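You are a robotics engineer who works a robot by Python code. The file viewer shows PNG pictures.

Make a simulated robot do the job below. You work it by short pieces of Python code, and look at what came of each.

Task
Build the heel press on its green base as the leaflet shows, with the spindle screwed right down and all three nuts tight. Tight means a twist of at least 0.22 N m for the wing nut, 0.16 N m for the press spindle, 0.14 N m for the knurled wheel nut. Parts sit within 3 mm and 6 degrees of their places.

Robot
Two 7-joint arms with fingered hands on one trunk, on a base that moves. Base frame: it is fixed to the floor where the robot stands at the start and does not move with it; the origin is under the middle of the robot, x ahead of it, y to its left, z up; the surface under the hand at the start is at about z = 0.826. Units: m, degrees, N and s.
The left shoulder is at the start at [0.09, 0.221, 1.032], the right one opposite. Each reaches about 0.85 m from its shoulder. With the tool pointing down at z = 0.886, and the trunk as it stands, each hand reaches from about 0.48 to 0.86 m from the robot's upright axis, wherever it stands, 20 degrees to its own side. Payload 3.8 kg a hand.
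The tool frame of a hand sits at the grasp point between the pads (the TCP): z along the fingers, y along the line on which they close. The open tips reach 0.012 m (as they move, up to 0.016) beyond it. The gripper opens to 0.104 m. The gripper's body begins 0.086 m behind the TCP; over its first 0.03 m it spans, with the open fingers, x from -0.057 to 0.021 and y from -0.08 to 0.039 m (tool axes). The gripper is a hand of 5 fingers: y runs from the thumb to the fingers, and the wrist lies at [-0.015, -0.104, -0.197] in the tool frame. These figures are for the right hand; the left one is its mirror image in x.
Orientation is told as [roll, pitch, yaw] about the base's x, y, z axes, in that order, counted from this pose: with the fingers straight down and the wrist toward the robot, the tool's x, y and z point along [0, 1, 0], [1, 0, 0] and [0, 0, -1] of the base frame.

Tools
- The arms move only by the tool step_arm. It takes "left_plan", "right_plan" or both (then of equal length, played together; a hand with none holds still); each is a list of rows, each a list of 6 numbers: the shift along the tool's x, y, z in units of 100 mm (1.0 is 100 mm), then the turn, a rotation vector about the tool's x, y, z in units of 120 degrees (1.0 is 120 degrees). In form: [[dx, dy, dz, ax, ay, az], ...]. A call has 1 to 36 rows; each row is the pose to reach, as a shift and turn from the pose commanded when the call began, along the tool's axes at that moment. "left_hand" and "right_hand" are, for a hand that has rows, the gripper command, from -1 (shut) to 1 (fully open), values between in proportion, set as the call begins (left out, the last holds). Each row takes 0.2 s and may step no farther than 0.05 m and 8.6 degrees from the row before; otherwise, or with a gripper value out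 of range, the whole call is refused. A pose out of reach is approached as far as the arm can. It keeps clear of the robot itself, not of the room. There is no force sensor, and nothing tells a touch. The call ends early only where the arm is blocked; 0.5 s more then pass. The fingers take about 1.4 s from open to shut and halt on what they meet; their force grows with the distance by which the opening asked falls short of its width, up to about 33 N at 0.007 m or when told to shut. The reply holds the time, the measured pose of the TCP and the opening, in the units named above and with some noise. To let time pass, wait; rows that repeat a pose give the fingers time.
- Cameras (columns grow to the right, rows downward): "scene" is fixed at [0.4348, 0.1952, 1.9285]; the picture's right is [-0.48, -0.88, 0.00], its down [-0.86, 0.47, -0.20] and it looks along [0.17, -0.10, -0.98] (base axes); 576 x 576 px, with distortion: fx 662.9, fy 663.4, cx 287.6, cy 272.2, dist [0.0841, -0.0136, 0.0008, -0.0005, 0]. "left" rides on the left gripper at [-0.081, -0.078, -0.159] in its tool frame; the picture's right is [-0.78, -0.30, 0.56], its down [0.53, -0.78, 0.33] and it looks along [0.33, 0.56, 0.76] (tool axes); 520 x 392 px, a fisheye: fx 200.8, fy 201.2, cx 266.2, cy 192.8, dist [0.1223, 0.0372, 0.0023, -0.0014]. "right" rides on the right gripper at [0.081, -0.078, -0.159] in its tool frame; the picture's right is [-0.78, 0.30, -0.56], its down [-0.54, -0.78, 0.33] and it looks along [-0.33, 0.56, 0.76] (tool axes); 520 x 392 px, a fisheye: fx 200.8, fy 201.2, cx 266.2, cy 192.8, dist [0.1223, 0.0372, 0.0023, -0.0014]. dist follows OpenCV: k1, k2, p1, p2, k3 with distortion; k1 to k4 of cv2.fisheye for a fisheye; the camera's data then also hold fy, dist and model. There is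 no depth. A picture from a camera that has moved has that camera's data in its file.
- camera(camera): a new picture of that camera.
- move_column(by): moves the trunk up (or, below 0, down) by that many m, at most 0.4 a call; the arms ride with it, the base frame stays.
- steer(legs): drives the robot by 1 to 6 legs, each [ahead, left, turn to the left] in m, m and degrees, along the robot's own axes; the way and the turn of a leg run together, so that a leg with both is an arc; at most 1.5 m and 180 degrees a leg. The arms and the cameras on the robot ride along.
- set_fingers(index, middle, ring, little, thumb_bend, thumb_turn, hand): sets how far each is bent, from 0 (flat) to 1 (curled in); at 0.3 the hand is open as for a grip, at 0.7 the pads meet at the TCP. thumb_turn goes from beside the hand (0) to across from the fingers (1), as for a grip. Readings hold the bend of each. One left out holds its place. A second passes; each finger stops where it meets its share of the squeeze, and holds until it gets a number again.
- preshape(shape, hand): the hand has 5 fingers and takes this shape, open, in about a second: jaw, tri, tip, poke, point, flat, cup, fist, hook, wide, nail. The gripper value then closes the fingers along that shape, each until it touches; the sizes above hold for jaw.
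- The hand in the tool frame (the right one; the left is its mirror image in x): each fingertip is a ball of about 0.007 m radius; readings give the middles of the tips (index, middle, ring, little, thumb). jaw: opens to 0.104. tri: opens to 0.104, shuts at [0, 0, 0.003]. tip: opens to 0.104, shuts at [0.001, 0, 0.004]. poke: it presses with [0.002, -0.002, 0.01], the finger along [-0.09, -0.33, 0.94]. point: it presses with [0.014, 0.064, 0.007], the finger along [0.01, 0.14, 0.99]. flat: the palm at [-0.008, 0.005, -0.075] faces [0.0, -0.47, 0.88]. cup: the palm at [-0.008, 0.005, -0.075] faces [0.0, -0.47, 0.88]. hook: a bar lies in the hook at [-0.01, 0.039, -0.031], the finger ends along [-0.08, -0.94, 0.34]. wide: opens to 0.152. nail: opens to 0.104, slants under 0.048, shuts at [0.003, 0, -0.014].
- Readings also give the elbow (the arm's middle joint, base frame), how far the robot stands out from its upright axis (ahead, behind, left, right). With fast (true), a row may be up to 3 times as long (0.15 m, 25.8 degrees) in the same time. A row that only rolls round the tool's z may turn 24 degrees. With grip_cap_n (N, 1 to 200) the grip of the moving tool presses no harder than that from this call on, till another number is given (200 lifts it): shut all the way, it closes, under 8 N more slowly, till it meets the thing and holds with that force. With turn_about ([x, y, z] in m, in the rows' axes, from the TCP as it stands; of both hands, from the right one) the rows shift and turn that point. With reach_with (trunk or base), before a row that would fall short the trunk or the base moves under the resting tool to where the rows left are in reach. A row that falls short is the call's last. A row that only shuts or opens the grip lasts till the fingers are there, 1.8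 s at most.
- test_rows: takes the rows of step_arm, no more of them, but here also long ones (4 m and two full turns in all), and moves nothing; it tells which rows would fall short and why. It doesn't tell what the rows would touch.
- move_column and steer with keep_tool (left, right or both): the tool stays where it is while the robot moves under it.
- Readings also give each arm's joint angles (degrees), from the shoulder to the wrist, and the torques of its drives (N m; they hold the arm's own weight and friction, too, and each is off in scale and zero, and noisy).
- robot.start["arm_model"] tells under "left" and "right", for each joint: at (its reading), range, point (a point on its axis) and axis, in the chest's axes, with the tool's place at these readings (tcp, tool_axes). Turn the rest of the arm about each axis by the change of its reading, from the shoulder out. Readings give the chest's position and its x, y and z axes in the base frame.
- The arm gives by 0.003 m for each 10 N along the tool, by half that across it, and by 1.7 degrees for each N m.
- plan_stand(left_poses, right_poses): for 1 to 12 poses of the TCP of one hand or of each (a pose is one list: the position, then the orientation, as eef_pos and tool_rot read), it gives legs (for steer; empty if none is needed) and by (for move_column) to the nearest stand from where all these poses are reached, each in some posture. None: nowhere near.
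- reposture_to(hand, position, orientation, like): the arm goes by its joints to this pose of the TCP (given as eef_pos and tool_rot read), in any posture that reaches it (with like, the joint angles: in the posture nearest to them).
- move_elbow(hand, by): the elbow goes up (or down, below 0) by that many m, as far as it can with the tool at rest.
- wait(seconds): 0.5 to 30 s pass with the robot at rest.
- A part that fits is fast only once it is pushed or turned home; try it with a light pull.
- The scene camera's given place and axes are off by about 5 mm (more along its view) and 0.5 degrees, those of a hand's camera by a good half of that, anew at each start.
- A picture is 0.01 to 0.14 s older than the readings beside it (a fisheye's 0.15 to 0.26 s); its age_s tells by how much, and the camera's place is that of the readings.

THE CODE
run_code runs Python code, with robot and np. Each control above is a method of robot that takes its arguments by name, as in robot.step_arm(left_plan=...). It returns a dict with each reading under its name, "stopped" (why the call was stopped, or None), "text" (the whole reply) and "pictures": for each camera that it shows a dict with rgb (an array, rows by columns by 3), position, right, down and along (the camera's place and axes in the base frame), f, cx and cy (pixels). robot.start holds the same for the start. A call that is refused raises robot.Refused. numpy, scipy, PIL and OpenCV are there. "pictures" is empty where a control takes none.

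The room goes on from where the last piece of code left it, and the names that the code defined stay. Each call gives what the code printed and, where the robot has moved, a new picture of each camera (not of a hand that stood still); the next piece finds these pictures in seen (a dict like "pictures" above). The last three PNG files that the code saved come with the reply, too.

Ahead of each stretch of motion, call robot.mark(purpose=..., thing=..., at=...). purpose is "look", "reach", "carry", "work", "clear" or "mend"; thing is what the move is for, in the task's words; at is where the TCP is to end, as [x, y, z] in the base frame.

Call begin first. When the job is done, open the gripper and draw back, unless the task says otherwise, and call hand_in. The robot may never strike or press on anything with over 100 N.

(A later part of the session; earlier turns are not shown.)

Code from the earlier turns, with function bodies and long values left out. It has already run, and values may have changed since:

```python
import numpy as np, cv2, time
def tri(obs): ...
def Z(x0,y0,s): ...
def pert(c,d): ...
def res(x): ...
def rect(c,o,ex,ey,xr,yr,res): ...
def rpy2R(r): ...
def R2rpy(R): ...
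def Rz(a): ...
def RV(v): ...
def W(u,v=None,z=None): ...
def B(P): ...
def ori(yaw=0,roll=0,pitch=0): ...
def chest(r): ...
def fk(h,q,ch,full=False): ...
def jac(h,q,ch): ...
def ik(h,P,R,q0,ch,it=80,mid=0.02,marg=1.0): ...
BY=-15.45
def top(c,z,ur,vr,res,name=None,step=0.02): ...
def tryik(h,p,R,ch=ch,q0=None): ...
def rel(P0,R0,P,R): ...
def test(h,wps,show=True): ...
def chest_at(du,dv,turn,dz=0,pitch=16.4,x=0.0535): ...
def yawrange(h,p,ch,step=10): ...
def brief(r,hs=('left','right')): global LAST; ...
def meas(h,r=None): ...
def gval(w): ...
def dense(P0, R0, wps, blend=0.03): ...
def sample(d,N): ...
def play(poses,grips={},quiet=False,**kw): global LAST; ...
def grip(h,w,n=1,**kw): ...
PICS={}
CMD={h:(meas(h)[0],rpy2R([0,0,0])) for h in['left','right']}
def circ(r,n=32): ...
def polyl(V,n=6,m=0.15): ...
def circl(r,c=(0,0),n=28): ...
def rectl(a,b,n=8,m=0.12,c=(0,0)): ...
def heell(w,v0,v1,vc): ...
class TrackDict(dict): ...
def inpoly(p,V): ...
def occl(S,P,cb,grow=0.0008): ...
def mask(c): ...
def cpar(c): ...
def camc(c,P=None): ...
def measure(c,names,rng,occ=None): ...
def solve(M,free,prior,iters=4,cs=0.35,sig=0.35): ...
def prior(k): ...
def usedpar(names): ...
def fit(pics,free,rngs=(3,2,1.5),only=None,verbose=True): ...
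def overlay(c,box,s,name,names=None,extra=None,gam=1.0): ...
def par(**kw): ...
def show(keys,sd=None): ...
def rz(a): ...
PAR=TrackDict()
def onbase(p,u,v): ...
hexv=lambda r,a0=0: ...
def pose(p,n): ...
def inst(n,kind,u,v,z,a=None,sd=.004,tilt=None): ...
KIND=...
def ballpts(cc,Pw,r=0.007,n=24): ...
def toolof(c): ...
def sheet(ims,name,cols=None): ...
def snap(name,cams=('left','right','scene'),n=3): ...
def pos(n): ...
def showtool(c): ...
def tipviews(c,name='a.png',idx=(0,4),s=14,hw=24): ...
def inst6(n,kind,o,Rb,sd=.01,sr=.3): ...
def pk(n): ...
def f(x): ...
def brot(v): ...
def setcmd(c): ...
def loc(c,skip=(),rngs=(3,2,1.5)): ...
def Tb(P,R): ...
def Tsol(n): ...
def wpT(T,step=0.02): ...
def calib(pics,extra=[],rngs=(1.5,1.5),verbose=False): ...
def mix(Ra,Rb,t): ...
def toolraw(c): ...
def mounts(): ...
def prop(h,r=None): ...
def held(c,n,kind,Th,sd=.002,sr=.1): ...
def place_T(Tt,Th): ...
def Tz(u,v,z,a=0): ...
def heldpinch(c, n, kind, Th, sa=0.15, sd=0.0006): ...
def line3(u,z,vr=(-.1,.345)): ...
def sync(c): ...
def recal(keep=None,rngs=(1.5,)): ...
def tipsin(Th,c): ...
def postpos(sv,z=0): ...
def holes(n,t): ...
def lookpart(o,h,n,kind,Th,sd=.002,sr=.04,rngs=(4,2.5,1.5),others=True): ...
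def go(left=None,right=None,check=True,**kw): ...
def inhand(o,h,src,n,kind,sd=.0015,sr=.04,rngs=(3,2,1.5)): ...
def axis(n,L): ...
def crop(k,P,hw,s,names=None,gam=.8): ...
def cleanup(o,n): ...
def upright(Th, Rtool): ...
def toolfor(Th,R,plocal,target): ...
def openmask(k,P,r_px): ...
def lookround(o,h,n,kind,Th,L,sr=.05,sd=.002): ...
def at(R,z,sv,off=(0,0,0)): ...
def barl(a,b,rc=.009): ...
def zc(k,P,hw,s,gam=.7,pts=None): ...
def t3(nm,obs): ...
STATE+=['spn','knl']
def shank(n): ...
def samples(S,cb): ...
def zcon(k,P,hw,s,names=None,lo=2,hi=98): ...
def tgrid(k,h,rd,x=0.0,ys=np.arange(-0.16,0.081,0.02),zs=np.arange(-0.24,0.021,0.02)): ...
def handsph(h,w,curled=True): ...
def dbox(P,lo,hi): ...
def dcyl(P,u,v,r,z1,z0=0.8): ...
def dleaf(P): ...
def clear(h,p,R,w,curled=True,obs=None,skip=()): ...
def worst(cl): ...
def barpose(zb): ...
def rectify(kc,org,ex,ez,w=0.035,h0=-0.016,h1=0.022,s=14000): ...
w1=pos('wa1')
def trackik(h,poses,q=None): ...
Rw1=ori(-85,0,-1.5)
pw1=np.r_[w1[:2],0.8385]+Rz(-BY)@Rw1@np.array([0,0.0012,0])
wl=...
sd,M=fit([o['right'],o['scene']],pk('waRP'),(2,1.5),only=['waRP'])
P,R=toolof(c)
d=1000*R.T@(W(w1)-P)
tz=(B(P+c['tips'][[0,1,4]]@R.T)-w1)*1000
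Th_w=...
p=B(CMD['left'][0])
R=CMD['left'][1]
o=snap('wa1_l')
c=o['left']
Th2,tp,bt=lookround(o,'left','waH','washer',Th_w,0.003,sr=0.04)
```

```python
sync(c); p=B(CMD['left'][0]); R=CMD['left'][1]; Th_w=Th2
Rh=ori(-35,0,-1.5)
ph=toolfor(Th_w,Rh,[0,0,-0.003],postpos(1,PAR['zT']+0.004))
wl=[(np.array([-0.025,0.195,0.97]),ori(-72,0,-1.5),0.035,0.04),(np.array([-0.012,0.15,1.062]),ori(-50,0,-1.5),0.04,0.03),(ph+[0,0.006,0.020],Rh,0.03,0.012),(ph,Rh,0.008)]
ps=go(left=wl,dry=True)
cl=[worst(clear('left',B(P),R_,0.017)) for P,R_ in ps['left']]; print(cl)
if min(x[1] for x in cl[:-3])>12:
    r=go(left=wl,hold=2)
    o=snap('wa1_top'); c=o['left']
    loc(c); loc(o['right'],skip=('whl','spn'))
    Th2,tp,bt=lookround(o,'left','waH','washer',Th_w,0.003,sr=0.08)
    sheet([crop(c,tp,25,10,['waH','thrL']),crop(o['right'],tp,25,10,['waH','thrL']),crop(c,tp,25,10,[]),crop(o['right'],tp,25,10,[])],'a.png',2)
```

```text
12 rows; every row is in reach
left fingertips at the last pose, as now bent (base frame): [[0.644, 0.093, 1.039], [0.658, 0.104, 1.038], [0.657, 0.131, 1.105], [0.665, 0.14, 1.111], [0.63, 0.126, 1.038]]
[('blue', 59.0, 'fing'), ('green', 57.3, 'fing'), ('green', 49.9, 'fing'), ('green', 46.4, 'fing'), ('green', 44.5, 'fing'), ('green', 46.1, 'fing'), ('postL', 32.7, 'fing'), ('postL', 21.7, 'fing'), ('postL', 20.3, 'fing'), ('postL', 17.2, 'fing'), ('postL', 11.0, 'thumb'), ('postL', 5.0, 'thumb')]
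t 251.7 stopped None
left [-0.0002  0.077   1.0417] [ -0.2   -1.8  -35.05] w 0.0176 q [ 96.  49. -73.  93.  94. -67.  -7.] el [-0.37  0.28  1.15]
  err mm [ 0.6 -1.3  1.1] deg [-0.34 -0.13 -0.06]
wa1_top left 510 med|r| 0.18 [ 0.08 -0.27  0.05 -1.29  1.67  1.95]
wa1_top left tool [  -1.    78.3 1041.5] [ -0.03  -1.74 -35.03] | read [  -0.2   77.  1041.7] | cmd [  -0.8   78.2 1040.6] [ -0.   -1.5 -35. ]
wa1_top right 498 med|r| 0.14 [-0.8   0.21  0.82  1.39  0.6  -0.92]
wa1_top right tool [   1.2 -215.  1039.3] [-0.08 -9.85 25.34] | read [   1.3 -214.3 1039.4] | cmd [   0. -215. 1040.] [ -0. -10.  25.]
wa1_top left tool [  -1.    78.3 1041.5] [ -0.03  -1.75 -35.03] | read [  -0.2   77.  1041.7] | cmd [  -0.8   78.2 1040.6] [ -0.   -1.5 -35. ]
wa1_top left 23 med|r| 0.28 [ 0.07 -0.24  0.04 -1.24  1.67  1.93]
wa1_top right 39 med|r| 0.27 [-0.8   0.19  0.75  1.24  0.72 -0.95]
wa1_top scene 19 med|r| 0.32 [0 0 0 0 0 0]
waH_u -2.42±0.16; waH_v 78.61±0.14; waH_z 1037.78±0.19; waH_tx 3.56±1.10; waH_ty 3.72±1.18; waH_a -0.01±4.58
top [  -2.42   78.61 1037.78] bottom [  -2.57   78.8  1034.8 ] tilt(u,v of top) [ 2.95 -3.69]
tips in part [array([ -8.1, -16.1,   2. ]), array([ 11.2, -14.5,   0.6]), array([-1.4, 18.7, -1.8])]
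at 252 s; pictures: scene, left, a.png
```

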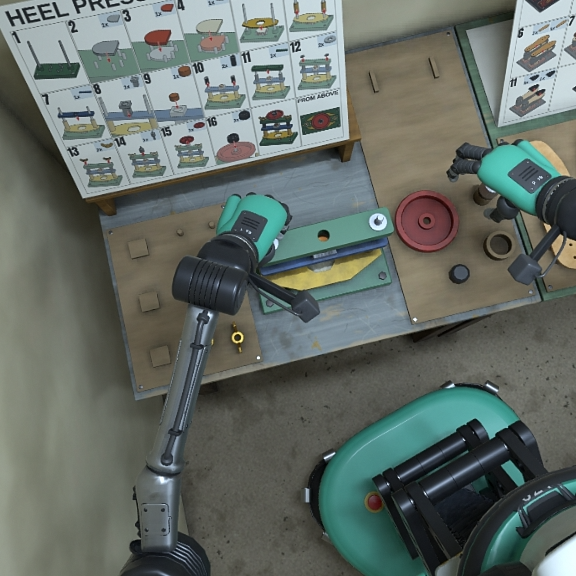

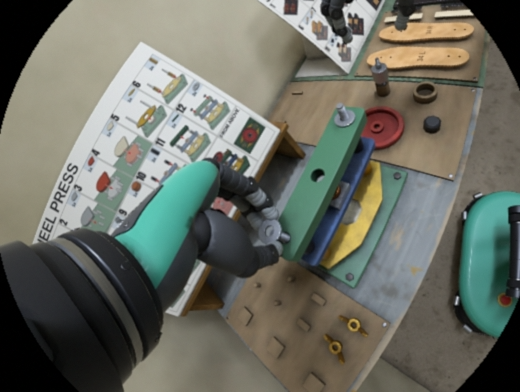

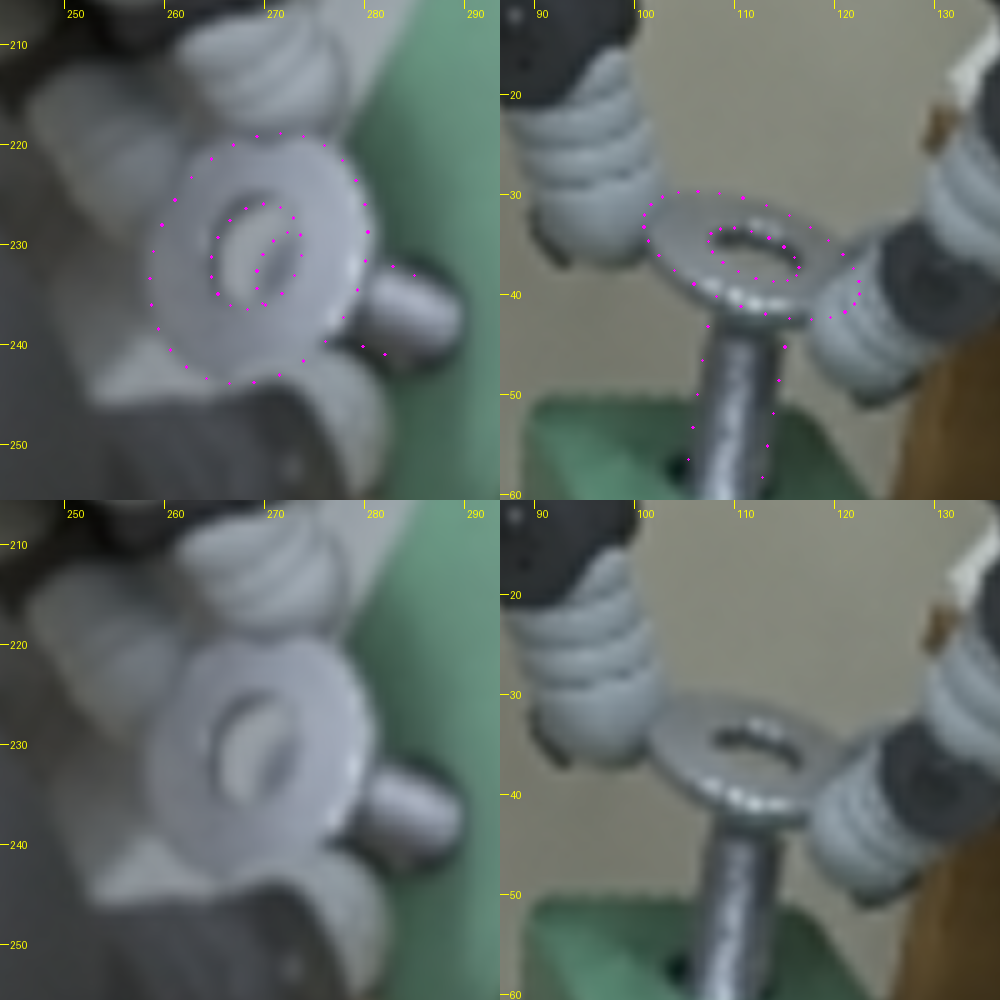

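```python
sync(c); Th_w=Th2; Rh=CMD['left'][1]
pA=toolfor(Th_w,Rh,[0,0,-0.0015],postpos(1,PAR['zT']+0.003))
r=go(left=[(pA,Rh,0.003)],hold=1)
o=snap('wa1_top2'); c=o['left']
loc(c); loc(o['right'],skip=('whl','spn'))
Th2,tp,bt=lookround(o,'left','waH','washer',Th_w,0.003,sr=0.05)
e=postpos(1,0)[:2]-(tp+bt)[:2]/2; print(e*1000)
ims=[crop(c,tp,25,10,['waH','thrL']),crop(o['right'],tp,25,10,['waH','thrL'])]
if np.linalg.norm(e)<0.0009:
    sync(c); Th_w=Th2; Rh=CMD['left'][1]; p=B(CMD['left'][0])+np.r_[e,0]
    pD=np.r_[p[:2],1.0208]
    r=go(left=[(p+[0,0,-0.006],Rh,0.003,0),(pD,Rh,0.004)],hold=1)
    o=snap('wa1_in'); c=o['left']
    loc(c); loc(o['right'],skip=('whl','spn'))
    Th2,tp,bt=lookround(o,'left','waH','washer',Th_w,0.003,sr=0.08)
    ims+=[crop(c,tp,25,10,[]),crop(o['right'],tp,25,10,[])]
sheet(ims,'a.png',2)
```

```text
t 252.6 stopped None
left [-0.0003  0.0779  1.0376] [ -0.1   -1.7  -35.05] w 0.0176 q [ 96.  49. -73.  93.  94. -66.  -7.] el [-0.38  0.28  1.15]
  err mm [-0.5 -0.9  0.7] deg [ 0.04  0.06 -0.01]
wa1_top2 left 518 med|r| 0.16 [ 0.64 -0.65 -0.92 -0.53  0.13  1.02]
wa1_top2 left tool [  -0.9   78.7 1037.3] [ -0.05  -1.77 -35.04] | read [  -0.3   77.9 1037.6] | cmd [   0.2   78.8 1036.9] [ -0.1   -1.77 -35.04]
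wa1_top2 right 493 med|r| 0.14 [-0.74  0.05  0.73  1.39  0.77 -1.  ]
wa1_top2 right tool [   1.2 -215.  1039.6] [-0.09 -9.87 25.33] | read [   1.2 -214.3 1039.6] | cmd [   0. -215. 1040.] [ -0. -10.  25.]
wa1_top2 left tool [  -0.9   78.7 1037.3] [ -0.06  -1.77 -35.04] | read [  -0.3   77.9 1037.6] | cmd [   0.2   78.8 1036.9] [ -0.1   -1.77 -35.04]
wa1_top2 left 21 med|r| 0.24 [ 0.62 -0.6  -0.94 -0.42  0.12  0.97]
wa1_top2 right 39 med|r| 0.26 [-0.75  0.01  0.72  1.15  0.75 -0.89]
wa1_top2 scene 20 med|r| 0.34 [0 0 0 0 0 0]
waH_u -2.32±0.17; waH_v 78.83±0.14; waH_z 1033.78±0.19; waH_tx 0.33±1.10; waH_ty -0.23±1.10; waH_a -0.04±2.85
top [  -2.32   78.83 1033.78] bottom [  -2.46   79.04 1030.79] tilt(u,v of top) [ 2.71 -3.99]
tips in part [array([ -8. , -16. ,   1.9]), array([ 11.3, -14.4,   0.4]), array([-1.3, 18.7, -2. ])]
[1.0875 0.1919]
at 253 s; pictures: scene, left, a.png
```

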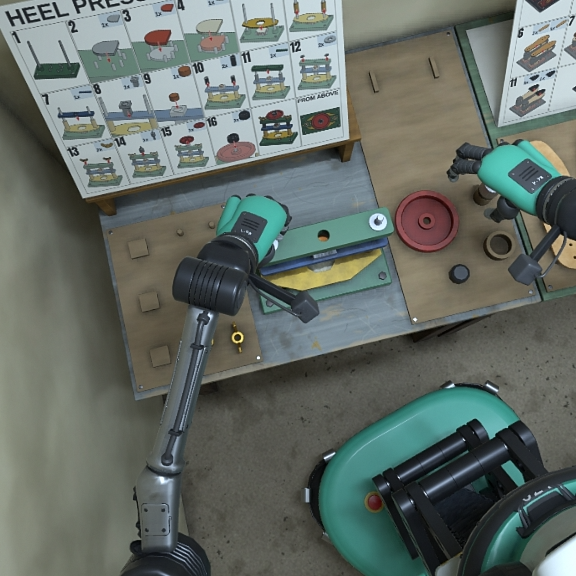

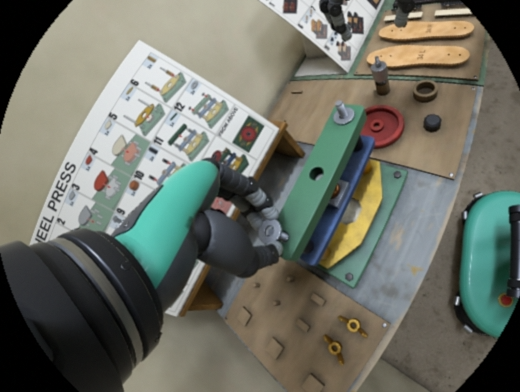

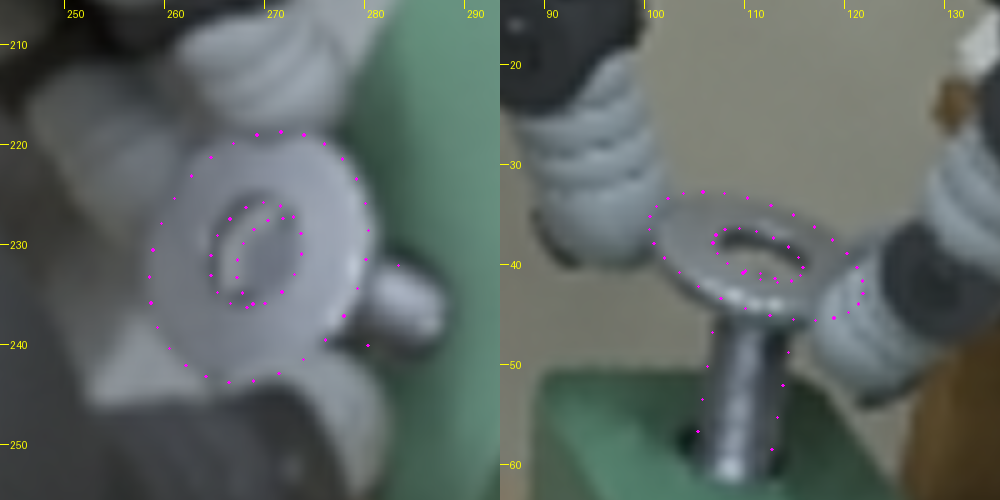

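```python
Th_w=Th2; Rh=CMD['left'][1]; p=B(CMD['left'][0])+[0.0003,0,0]
pD=np.r_[p[:2]-[0.0002,0],1.0208]
r=go(left=[(p+[0,0,-0.007],Rh,0.002,0),(pD,Rh,0.004)],hold=1)
o=snap('wa1_in'); c=o['left']
loc(c); loc(o['right'],skip=('whl','spn'))
Th2,tp,bt=lookround(o,'left','waH','washer',Th_w,0.003,sr=0.08)
sheet([crop(c,tp,25,10,[]),crop(o['right'],tp,25,10,[])],'a.png',2)
```

```text
t 254.3 stopped None
left [-0.0013  0.0779  1.0205] [ -0.1   -1.8  -34.95] w 0.0168 q [ 94.  50. -74.  94.  93. -65.  -7.] el [-0.38  0.28  1.14]
  err mm [-1.5 -0.8 -0.3] deg [-0.02 -0.03  0.09]
wa1_in left 514 med|r| 0.16 [ 0.13 -1.54 -0.89 -0.05  0.2  -1.89]
wa1_in left tool [  -0.1   78.1 1020.7] [ -0.08  -1.74 -35.04] | read [  -1.3   77.9 1020.5] | cmd [   0.3   78.8 1020.8] [ -0.1   -1.77 -35.04]
wa1_in right 491 med|r| 0.14 [-0.86  0.03  0.89  1.26  0.62 -1.05]
wa1_in right tool [   1.3 -214.9 1039.4] [-0.08 -9.86 25.34] | read [   1.2 -214.4 1039.5] | cmd [   0. -215. 1040.] [ -0. -10.  25.]
wa1_in left tool [  -0.1   78.1 1020.7] [ -0.08  -1.73 -35.05] | read [  -1.3   77.9 1020.5] | cmd [   0.3   78.8 1020.8] [ -0.1   -1.77 -35.04]
wa1_in left 18 med|r| 0.27 [ 0.11 -1.55 -0.88 -0.07  0.25 -1.85]
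wa1_in right 29 med|r| 0.14 [-0.87 -0.01  0.85  1.01  0.68 -0.99]
wa1_in scene 21 med|r| 0.44 [0 0 0 0 0 0]
waH_u -1.71±0.17; waH_v 78.22±0.13; waH_z 1017.49±0.23; waH_tx -1.67±1.40; waH_ty -4.60±1.24; waH_a -0.27±4.57
top [  -1.71   78.22 1017.49] bottom [  -1.61   78.34 1014.5 ] tilt(u,v of top) [-1.85 -2.33]
tips in part [array([ -7.5, -16.2,  -0. ]), array([ 11.4, -14.6,  -1.4]), array([-1.2, 18.6, -0.8])]
at 254 s; pictures: scene, left, a.png
```

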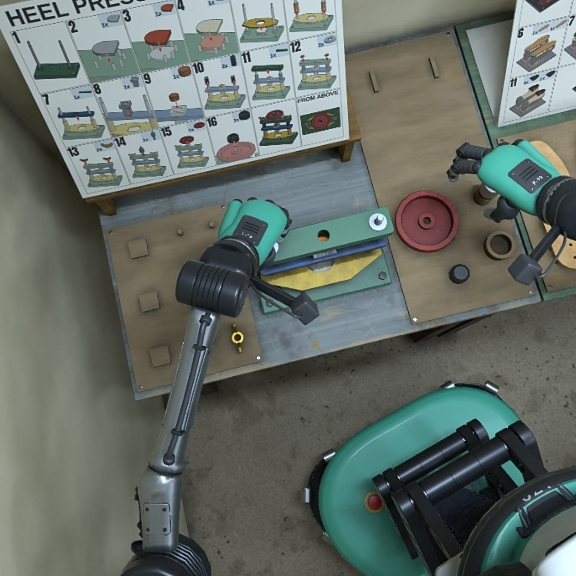

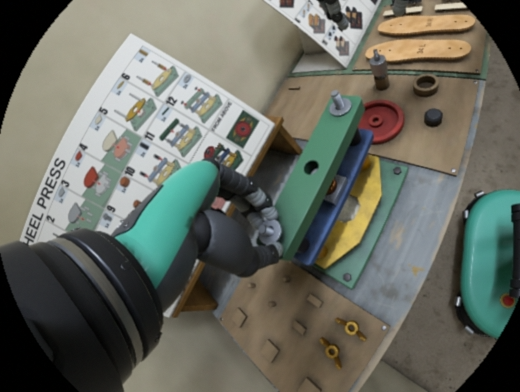

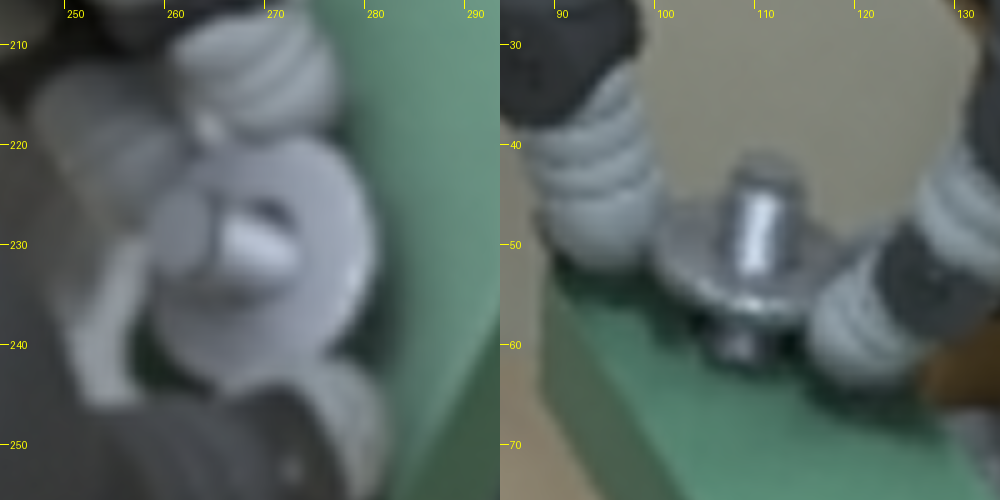

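```python
sync(c); p=B(CMD['left'][0]); Rh=CMD['left'][1]
robot.mark(purpose='clear',thing='washer',at=list(W(p+[0,0,0.04])))
r=grip('left',0.033,n=2)
print([l for l in LAST['text'].split('\n') if 'allow' in l])
o2=snap('wa1_rel',cams=('left','right'),n=2)
cleanup(o,'waH')
n1=pos('wn1'); n2=pos('wn2')
Rn1=ori(-110.6,0,-1.5); pn1=np.r_[n1[:2],0.8385]+Rz(-BY)@Rn1@np.array([0,0.0018,0])
wl=[(p+[0,0.002,0.032],Rh,0.025,0.012),(np.array([-0.03,0.15,1.045]),ori(-60,0,-1.5),0.04,0.04),(pn1+[0,0.0,0.08],Rn1,0.04,0.04),(pn1+[0,0.0,0.016],Rn1,0.03)]
ps=go(left=wl,dry=True)
for (P,R_),t in zip(ps['left'],trackik('left',ps['left'])): print(np.round(B(P)*1000),worst(clear('left',B(P),R_,0.033)),np.round(t[0]),np.round(t[3],2))
P=postpos(1,1.01)
sheet([crop(o2['left'],P,25,10,[]),crop(o2['right'],P,25,10,[])],'a.png',2)
```

```text
t 256.0 stopped None
left [-0.0013  0.0779  1.0205] [ -0.1   -1.8  -34.95] w 0.0319 q [ 94.  50. -74.  94.  93. -65.  -7.] el [-0.38  0.28  1.14]
  err mm [-0.8 -0.1 -0.2] deg [-0.03 -0.03  0.06]
["left joints allow a turn about the tool's z of: [90.0, -180.0]"]
14 rows; every row is in reach
left fingertips at the last pose, as now bent (base frame): [[0.571, 0.244, 0.852], [0.585, 0.233, 0.852], [0.617, 0.249, 0.912], [0.628, 0.245, 0.917], [0.607, 0.277, 0.852]]
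[  -0.   79. 1042.] ('postL', 12.5, 'thumb') [ 93.  48. -69.  93.  92. -69.  -7.] [-0.37  0.28  1.14]
[  -5.   90. 1052.] ('postL', 14.5, 'fing') [ 92.  49. -66.  91.  95. -72. -13.] [-0.37  0.28  1.14]
[ -14.  112. 1049.] ('postL', 10.1, 'fing') [ 90.  49. -63.  88. 100. -76. -25.] [-0.38  0.28  1.13]
[ -23.  132. 1045.] ('postL', 21.0, 'fing') [ 88.  50. -61.  84. 104. -80. -37.] [-0.38  0.28  1.13]
[ -32.  149. 1035.] ('green', 28.3, 'fing') [ 87.  50. -60.  80. 108. -84. -47.] [-0.38  0.28  1.12]
[ -41.  161. 1020.] ('green', 33.4, 'fing') [ 87.  50. -61.  77. 111. -88. -57.] [-0.38  0.28  1.12]
[ -51.  170. 1001.] ('green', 33.4, 'fing') [ 86.  49. -63.  74. 113. -91. -67.] [-0.38  0.28  1.12]
[-60. 178. 981.] ('green', 40.5, 'fing') [ 86.  49. -65.  71. 115. -94. -77.] [-0.38  0.28  1.12]
[-69. 187. 961.] ('green', 51.7, 'fing') [ 87.  48. -69.  68. 117. -98. -86.] [-0.37  0.28  1.11]
[-77. 196. 942.] ('green', 57.5, 'curl') [  87.   47.  -73.   65.  118. -100.  -95.] [-0.37  0.27  1.11]
[-84. 201. 923.] ('green', 59.0, 'curl') [  88.   46.  -77.   62.  118. -103. -104.] [-0.36  0.27  1.11]
[-88. 206. 899.] ('green', 63.7, 'curl') [  86.   46.  -78.   61.  117. -102. -108.] [-0.36  0.27  1.11]
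[-89. 206. 870.] ('blue', 65.8, 'curl') [  82.   45.  -77.   60.  115. -100. -110.] [-0.36  0.27  1.09]
[-89. 206. 855.] ('blue', 63.9, 'curl') [  80.   44.  -76.   58.  114. -100. -111.] [-0.36  0.26  1.08]
at 256 s; pictures: scene, left, a.png
```

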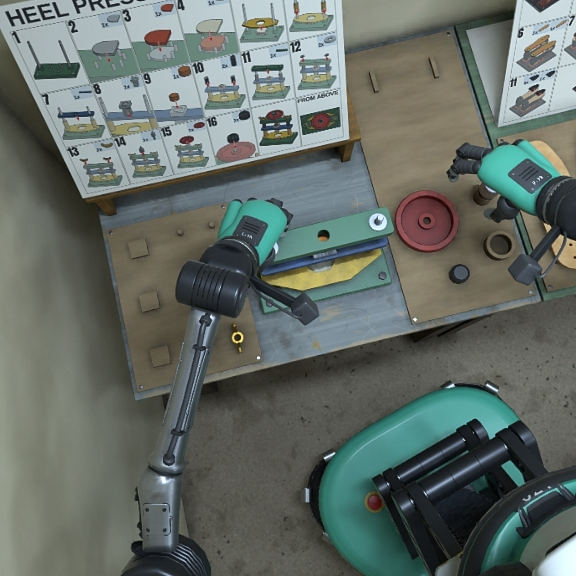

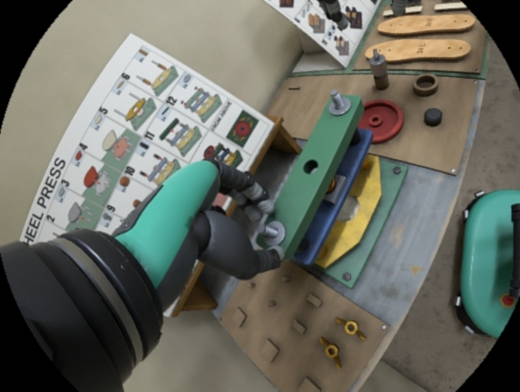

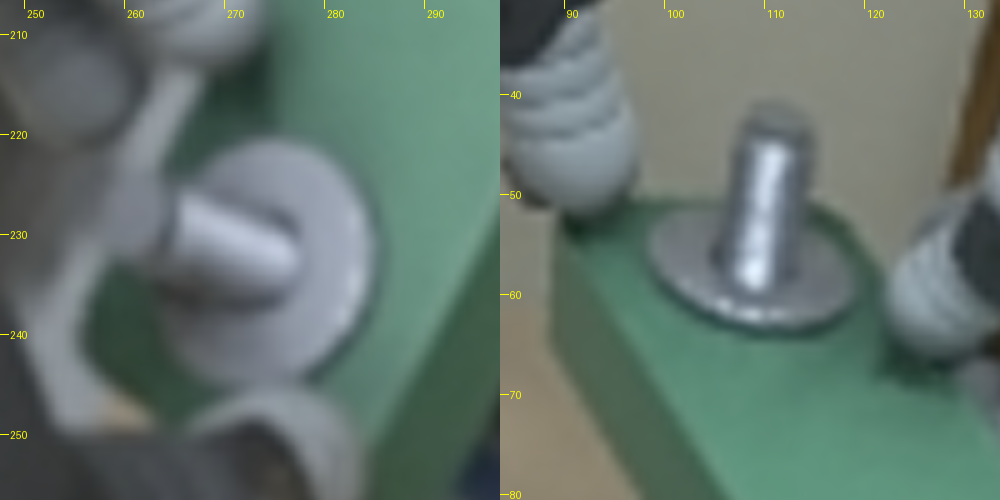

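```python
wl=[(p+[0,0.002,0.038],Rh,0.025,0.012),(np.array([-0.03,0.15,1.05]),ori(-60,0,-1.5),0.04,0.04),(pn1+[0,0.0,0.08],Rn1,0.04,0.04),(pn1+[0,0.0,0.016],Rn1,0.03)]
robot.mark(purpose='reach',thing='wing nut',at=list(W(pn1)))
r=go(left=wl,hold=2)
o=snap('wn1_h'); c=o['left']
inst('waLP','washer',-0.001,0.079,1.008,sd=0.002); STATE.append('waLP')
for k in o.values(): k['sol']=k['sol']+['waLP']
loc(c,skip=('waLP',)); loc(o['right'],skip=('waLP','whl','spn'))
sd,M=fit([o['right'],o['scene']],pk('waLP'),(2,1.5),only=['waLP']); show(pk('waLP'),sd)
print('hub in tool',np.round(1000*toolof(c)[1].T@(W(n1)-toolof(c)[0]),1)); print(LAST['left_fingertips'])
sheet([crop(c,n1,50,8,['wn1','wn2']),crop(o['right'],n1,50,8,['wn1','wn2'])],'a.png',2)
import dis
print(KIND['wing'](PAR) if False else KIND['wing'])
```

```text
t 259.6 stopped None
left [-0.0877  0.207   0.8542] [  -0.3    -1.5  -110.55] w 0.0318 q [  78.   43.  -71.   58.  111. -101. -110.] el [-0.36  0.26  1.08]
  err mm [ 1.   0.7 -0.3] deg [0.11 0.28 0.04]
wn1_h left 403 med|r| 0.22 [ 0.78 -0.71 -1.75  0.83 -1.67 -1.67]
wn1_h left tool [-88.7 208.4 855.3] [  -0.16   -1.61 -110.41] | read [-87.7 207.  854.2] | cmd [-88.6 206.2 854.5] [   0.    -1.5 -110.6]
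wn1_h right 446 med|r| 0.13 [-0.72  0.08  0.74  1.52  0.42 -1.19]
wn1_h right tool [   1.3 -215.  1039.6] [-0.08 -9.87 25.35] | read [   1.2 -214.4 1039.6] | cmd [   0. -215. 1040.] [ -0. -10.  25.]
wn1_h right 32 med|r| 0.17 [-0.72  0.08  0.74  1.52  0.42 -1.19]
wn1_h scene 36 med|r| 0.16 [0 0 0 0 0 0]
waLP_u -1.91±0.13; waLP_v 78.60±0.14; waLP_z 1008.17±0.21
hub in tool [ 0.9 -0.4 19.4]
[[-0.0094, 0.0227, 0.0044], [0.0086, 0.0238, 0.0043], [0.0248, -0.007, -0.0558], [0.036, -0.0093, -0.0625], [0.0004, -0.0254, 0.0035]]
<function <lambda> at 0x7f5cbc7bf1a0>
at 260 s; pictures: scene, left, a.png
```

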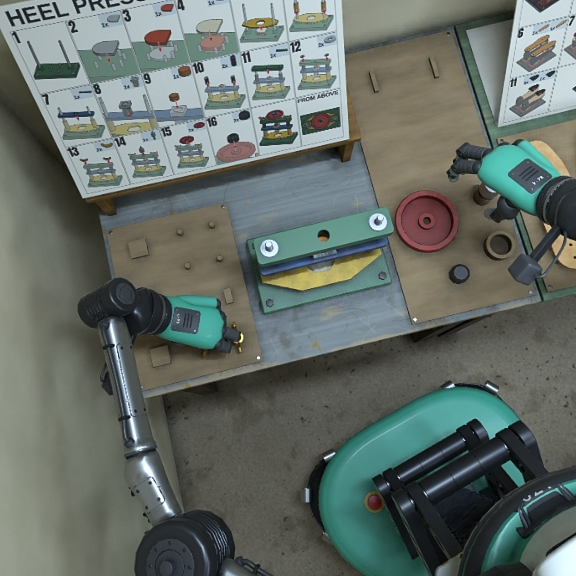

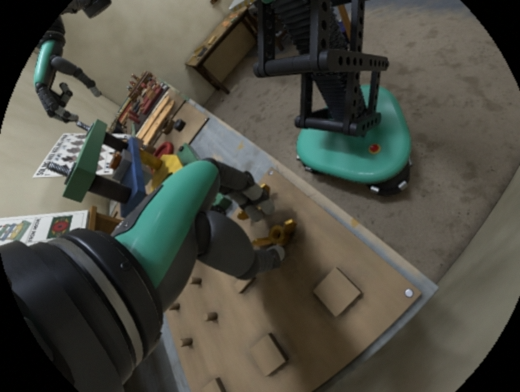

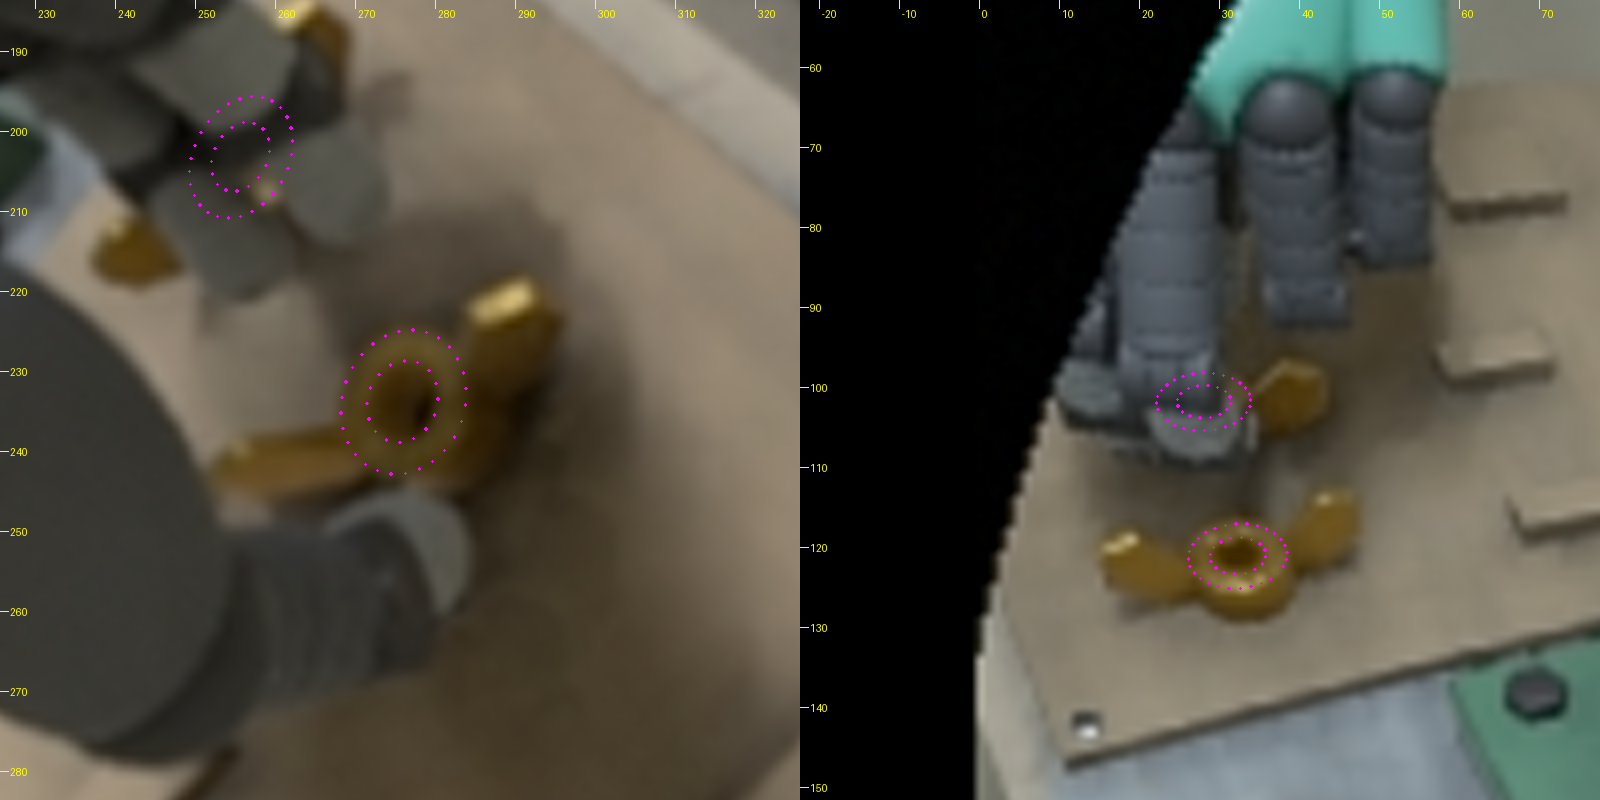

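```python
sync(c)
pn1[2]=0.8380
r=go(left=[(pn1+[0,0,0.004],Rn1,0.006,0.001),(pn1,Rn1,0.003)],hold=1)
print(LAST['left_joint torques'])
o=snap('wn1_d',cams=('left',)); c=o['left']; loc(c)
P,R=toolof(c); d=1000*R.T@(W(n1)-P); print('hub in tool',np.round(d,1)); tz=(B(P+c['tips'][[0,1,4]]@R.T)-n1)*1000; print('tips rel hub top',np.round(tz,1))
if abs(d[0])<1.5 and abs(d[1]+1.8)<2 and d[2]<3.8:
    r=grip('left',0.0,n=7,grip_cap_n=7)
    print(LAST['left_joint torques'])
    o=snap('wn1_g'); c=o['left']
    loc(c,skip=('wn1',)); loc(o['right'],skip=('wn1','whl','spn'))
    Th_n=inhand(o,'left','wn1','wnH','wing',sr=0.03)
    print(np.round(Th_n,4)); tipsin(Th_n,c)
    sheet([crop(c,n1,35,9,['wnH']),crop(o['right'],n1,35,9,['wnH']),crop(c,n1,35,9,[])],'a.png',3)
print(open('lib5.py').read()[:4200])
```

```text
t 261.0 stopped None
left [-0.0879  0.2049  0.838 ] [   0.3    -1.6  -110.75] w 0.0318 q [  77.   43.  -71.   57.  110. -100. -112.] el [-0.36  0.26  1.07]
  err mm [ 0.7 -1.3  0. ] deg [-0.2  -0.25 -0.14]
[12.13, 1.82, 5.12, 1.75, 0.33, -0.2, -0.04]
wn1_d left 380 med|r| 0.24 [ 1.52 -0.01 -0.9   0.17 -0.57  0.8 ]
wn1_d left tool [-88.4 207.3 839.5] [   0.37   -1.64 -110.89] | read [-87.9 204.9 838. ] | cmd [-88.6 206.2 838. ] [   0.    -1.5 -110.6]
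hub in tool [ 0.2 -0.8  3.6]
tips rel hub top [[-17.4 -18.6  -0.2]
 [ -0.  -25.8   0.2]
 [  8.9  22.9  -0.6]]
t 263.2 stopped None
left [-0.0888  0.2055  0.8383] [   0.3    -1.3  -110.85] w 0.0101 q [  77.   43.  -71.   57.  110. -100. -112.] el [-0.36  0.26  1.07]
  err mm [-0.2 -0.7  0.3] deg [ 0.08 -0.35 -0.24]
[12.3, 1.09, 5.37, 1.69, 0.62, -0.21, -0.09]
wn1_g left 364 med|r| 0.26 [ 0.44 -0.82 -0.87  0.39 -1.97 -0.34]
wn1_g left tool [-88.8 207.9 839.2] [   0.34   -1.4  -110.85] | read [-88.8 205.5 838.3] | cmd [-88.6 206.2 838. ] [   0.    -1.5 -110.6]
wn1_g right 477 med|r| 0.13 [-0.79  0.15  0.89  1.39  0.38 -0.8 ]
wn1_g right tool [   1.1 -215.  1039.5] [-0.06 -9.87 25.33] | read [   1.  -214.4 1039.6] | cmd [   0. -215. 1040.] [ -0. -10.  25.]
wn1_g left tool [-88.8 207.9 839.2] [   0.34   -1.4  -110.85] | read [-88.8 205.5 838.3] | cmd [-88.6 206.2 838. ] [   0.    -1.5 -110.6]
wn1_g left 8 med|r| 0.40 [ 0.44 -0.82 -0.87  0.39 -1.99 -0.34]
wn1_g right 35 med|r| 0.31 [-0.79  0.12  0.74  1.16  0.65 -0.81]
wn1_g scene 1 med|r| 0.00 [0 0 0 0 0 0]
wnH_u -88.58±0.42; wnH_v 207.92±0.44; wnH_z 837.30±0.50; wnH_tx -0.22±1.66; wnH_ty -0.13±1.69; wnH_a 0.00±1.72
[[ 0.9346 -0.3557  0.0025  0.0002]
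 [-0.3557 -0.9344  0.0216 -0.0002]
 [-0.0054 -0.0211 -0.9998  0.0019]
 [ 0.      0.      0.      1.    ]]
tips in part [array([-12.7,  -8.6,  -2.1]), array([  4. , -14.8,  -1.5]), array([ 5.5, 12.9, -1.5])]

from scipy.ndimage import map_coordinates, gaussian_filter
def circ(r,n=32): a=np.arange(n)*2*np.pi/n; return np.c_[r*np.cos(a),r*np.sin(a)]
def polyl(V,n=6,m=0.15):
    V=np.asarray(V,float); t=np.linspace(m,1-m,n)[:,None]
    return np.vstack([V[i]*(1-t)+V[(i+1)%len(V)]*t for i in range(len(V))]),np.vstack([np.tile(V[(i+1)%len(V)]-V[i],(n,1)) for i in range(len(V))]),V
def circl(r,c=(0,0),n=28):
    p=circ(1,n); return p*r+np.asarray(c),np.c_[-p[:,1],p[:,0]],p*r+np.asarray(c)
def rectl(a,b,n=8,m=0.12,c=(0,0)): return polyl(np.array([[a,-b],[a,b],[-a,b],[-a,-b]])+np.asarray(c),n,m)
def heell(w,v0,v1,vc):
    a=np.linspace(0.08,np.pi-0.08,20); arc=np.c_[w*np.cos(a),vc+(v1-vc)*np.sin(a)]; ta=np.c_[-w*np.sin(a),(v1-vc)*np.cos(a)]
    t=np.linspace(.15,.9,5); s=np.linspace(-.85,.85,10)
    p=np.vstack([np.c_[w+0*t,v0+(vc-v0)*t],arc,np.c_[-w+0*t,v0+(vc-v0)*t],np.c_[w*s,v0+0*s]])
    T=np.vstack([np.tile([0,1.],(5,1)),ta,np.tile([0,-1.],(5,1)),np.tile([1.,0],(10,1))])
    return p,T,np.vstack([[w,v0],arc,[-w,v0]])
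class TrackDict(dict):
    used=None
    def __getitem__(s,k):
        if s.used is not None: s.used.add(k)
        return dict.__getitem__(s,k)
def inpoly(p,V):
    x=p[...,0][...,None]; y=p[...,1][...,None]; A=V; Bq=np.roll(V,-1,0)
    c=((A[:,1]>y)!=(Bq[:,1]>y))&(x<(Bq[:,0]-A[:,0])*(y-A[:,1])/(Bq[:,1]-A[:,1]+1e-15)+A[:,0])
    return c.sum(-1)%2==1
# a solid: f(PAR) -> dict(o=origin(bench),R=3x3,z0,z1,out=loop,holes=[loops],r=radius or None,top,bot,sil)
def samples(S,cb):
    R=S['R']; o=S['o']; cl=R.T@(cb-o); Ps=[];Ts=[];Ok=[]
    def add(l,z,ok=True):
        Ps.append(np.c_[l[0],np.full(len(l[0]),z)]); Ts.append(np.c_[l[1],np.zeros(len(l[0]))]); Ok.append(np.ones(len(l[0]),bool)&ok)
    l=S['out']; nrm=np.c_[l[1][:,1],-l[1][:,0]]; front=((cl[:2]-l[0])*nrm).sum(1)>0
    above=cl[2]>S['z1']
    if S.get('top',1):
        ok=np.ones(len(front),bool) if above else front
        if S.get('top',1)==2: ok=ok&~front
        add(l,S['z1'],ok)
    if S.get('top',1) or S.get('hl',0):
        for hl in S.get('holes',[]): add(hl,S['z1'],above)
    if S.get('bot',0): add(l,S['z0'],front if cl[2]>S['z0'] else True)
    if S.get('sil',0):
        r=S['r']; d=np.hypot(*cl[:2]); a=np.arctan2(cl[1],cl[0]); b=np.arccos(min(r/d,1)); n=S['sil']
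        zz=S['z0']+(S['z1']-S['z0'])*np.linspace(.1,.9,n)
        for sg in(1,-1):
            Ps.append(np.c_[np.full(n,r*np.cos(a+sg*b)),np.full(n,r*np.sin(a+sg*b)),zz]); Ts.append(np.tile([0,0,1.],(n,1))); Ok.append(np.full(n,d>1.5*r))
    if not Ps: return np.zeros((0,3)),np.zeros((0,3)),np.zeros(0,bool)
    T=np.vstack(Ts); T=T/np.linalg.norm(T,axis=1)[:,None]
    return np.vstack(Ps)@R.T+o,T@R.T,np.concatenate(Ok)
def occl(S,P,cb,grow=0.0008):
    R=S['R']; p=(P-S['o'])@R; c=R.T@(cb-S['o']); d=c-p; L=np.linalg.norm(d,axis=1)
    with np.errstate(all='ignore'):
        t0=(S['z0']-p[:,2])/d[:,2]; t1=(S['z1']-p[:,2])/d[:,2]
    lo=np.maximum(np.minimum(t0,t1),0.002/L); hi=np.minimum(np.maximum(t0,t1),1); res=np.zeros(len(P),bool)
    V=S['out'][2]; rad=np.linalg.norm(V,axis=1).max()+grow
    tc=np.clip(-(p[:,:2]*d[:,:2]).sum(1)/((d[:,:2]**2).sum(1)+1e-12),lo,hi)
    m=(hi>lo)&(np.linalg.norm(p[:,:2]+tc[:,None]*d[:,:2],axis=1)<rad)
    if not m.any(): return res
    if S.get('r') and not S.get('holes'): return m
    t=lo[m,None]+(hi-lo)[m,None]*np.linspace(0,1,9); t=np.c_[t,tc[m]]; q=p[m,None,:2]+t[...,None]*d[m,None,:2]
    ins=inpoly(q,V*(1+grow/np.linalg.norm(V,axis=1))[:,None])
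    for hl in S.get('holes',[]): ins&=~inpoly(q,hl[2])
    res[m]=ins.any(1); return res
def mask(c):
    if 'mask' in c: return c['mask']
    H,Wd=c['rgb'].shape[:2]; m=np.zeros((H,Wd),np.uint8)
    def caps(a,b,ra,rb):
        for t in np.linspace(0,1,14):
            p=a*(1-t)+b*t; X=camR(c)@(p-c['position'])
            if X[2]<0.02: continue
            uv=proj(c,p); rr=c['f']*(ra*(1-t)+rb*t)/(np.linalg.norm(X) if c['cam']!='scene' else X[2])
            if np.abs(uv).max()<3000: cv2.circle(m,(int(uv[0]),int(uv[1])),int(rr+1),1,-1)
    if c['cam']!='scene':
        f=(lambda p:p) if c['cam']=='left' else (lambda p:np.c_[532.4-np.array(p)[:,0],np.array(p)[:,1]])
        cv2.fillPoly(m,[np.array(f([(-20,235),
at 263 s; pictures: scene, left, a.png
```

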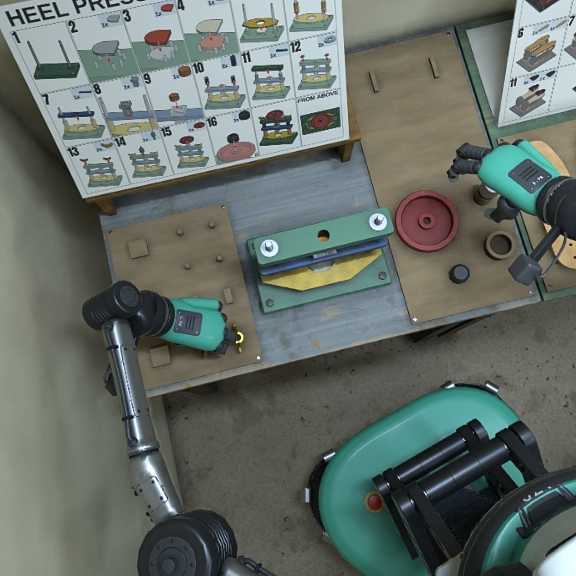

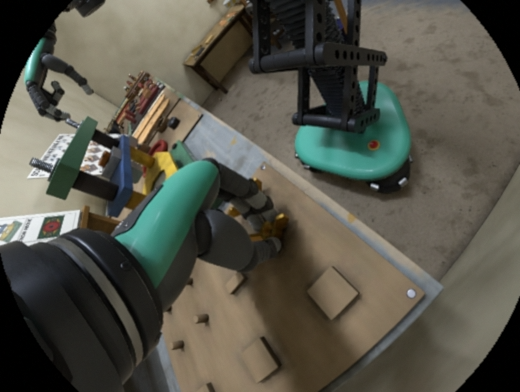

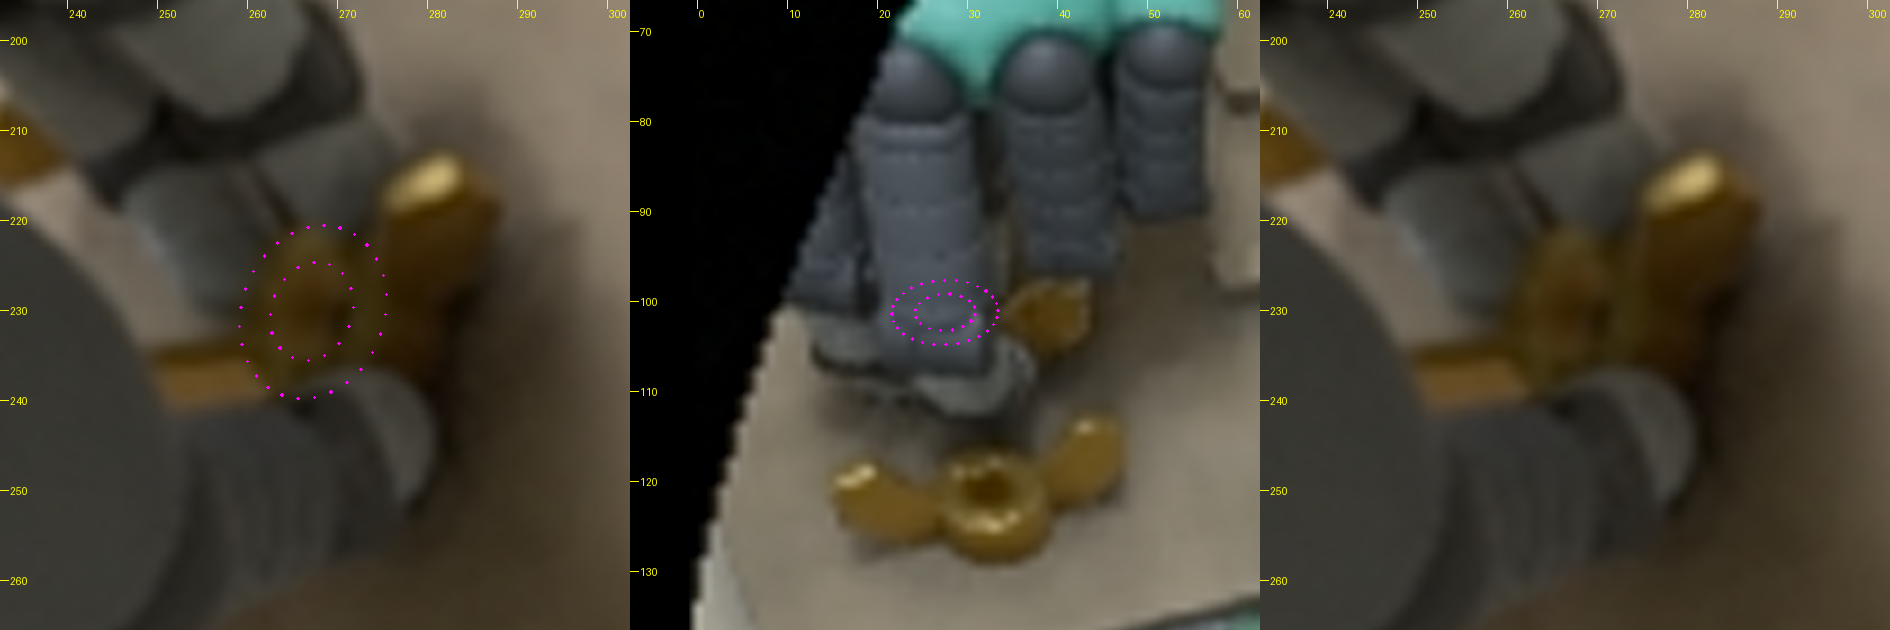

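```python
_samples0=samples if '_samples0' not in globals() else _samples0
def samples(S,cb):
    if 'custom' not in S: return _samples0(S,cb)
    R=S['R']; o_=S['o']; cl=R.T@(cb-o_); P,T,ok=S['custom'](cl); T=T/np.linalg.norm(T,axis=1)[:,None]
    return P@R.T+o_,T@R.T,ok
WV0=[(9.3,-9),(17,-7),(25.5,0),(26,8),(22,12),(18,12),(9.3,0)]
for i,(x,z) in enumerate(WV0): par(**{'WX%d'%i:(x/1000,0.0001 if i in(0,6) else 0.002),'WZ%d'%i:(z/1000,0.002)})
par(WT=(0.004,0.001),WR=(0.0098,0.001),WH=(0.0114,0.0003),Wr=(0.0054,0.0005))
def wingsolid(P):
    V=np.array([(P['WX%d'%i],P['WZ%d'%i]) for i in range(7)]); t=P['WT']/2; r=P['WR']; h=P['WH']; rh=P['Wr']
    def inside(Q,g=0.0):
        hub=(np.hypot(Q[...,0],Q[...,1])<r+g)&(Q[...,2]<g)&(Q[...,2]>-h-g)
        return hub|((np.abs(Q[...,1])<t+g)&inpoly(np.stack([np.abs(Q[...,0]),Q[...,2]],-1),V))
    def custom(cl):
        Ps=[];Ts=[];Ok=[]
        for sx in(1,-1):
            for i in range(6):
                a,b_=V[i],V[i+1]; d=b_-a; n=np.array([d[1]*sx,0,-d[0]]); m=[4,5,4,3,3,6][i]
                q=a+d*np.linspace(.2,.8,m)[:,None]; p=np.c_[q[:,0]*sx,np.zeros(m),q[:,1]]
                p[:,1]=np.where((cl-p)@n>0,-1,1)*np.sign(cl[1])*t
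                Ps.append(p); Ts.append(np.tile([d[0]*sx,0,d[1]],(m,1))); Ok.append(np.ones(m,bool))
        u=circ(1,24); tg=np.c_[-u[:,1],u[:,0],np.zeros(24)]; fr=((cl[:2]-u*r)*u).sum(1)>0; free=np.abs(u[:,1])>0.35
        Ps+= [np.c_[u*r,np.full(24,-0.0003)],np.c_[u*r,np.full(24,-h+0.0003)],np.c_[u*rh,np.zeros(24)]]; Ts+=[tg]*3; Ok+=[~fr&free,fr,np.full(24,cl[2]>0)]
        d=np.hypot(*cl[:2]); a=np.arctan2(cl[1],cl[0]); b_=np.arccos(min(r/d,1))
        for sg in(1,-1):
            Ps.append(np.c_[np.full(4,r*np.cos(a+sg*b_)),np.full(4,r*np.sin(a+sg*b_)),np.linspace(-h*.85,-h*.15,4)]); Ts.append(np.tile([0,0,1.],(4,1))); Ok.append(np.full(4,d>3*r))
        Pp=np.vstack(Ps); T=np.vstack(Ts); ok=np.concatenate(Ok); nh=len(Pp)-8-24
        dv=cl-Pp; dv/=np.linalg.norm(dv,axis=1)[:,None]
        if not FAST[0]:
            s=np.r_[np.arange(0.003,0.055,0.0012)]; ok&=~inside(Pp[:,None]+s[None,:,None]*dv[:,None],-0.0002).any(1)
            back=inside(Pp[:,None]-s[None,:,None]*dv[:,None],-0.0002).any(1); back[nh:nh+24]=False; ok&=~back
        return Pp,T,ok
    return dict(z0=-h,z1=0,out=circl(r),r=r,custom=custom)
FAST=[False]
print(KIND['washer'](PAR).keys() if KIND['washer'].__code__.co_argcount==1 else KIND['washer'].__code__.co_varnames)
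KIND['wing2']=wingsolid
inst('wnB','wing2',n2[0],n2[1],n2[2],a=0.0,sd=0.001)
print(pk('wnB'))
keys=[('bk2_g','left'),('wa2_h','left'),('wa2_d','left'),('wa1_h','left'),('wa1_d','left'),('wa1_l','left'),('br2_top','right'),('wn1_g','right'),('br2_g','left'),('wa1_rel','left')]
pics=[]
for k_ in keys[:-1]:
    k=dict(PICS[k_]); k['sol']=['wnB']; pics.append(k)
fr=pk('wnB')+['WT','WR','WH','Wr']+['WX%d'%i for i in range(7)]+['WZ%d'%i for i in range(7)]
sd,M=fit(pics,fr,(2,1.5,1.2)); show(fr,sd)
sheet([crop(k,n2,38,7,['wnB']) for k in pics],'a.png',3)
```

```text
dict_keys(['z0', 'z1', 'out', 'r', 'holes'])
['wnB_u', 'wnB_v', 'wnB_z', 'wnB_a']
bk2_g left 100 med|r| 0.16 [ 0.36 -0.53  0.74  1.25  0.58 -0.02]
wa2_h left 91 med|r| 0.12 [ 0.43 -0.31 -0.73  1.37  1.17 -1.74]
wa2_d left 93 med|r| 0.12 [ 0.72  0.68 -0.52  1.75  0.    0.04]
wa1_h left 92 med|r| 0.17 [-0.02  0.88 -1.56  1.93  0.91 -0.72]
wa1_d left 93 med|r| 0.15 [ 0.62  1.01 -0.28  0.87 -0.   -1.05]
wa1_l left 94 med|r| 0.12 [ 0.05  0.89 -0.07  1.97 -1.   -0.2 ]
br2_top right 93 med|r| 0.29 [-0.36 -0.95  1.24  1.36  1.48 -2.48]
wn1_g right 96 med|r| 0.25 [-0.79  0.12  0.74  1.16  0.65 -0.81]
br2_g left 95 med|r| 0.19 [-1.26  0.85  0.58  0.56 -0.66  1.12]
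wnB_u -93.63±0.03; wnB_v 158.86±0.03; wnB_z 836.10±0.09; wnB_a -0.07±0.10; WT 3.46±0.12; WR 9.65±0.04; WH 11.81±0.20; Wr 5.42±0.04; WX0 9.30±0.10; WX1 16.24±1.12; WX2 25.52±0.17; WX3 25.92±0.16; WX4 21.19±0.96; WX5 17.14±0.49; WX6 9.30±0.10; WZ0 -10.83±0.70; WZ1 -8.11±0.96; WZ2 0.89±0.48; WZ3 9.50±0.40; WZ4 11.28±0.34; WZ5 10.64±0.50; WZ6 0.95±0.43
at 263 s; pictures: a.png
```

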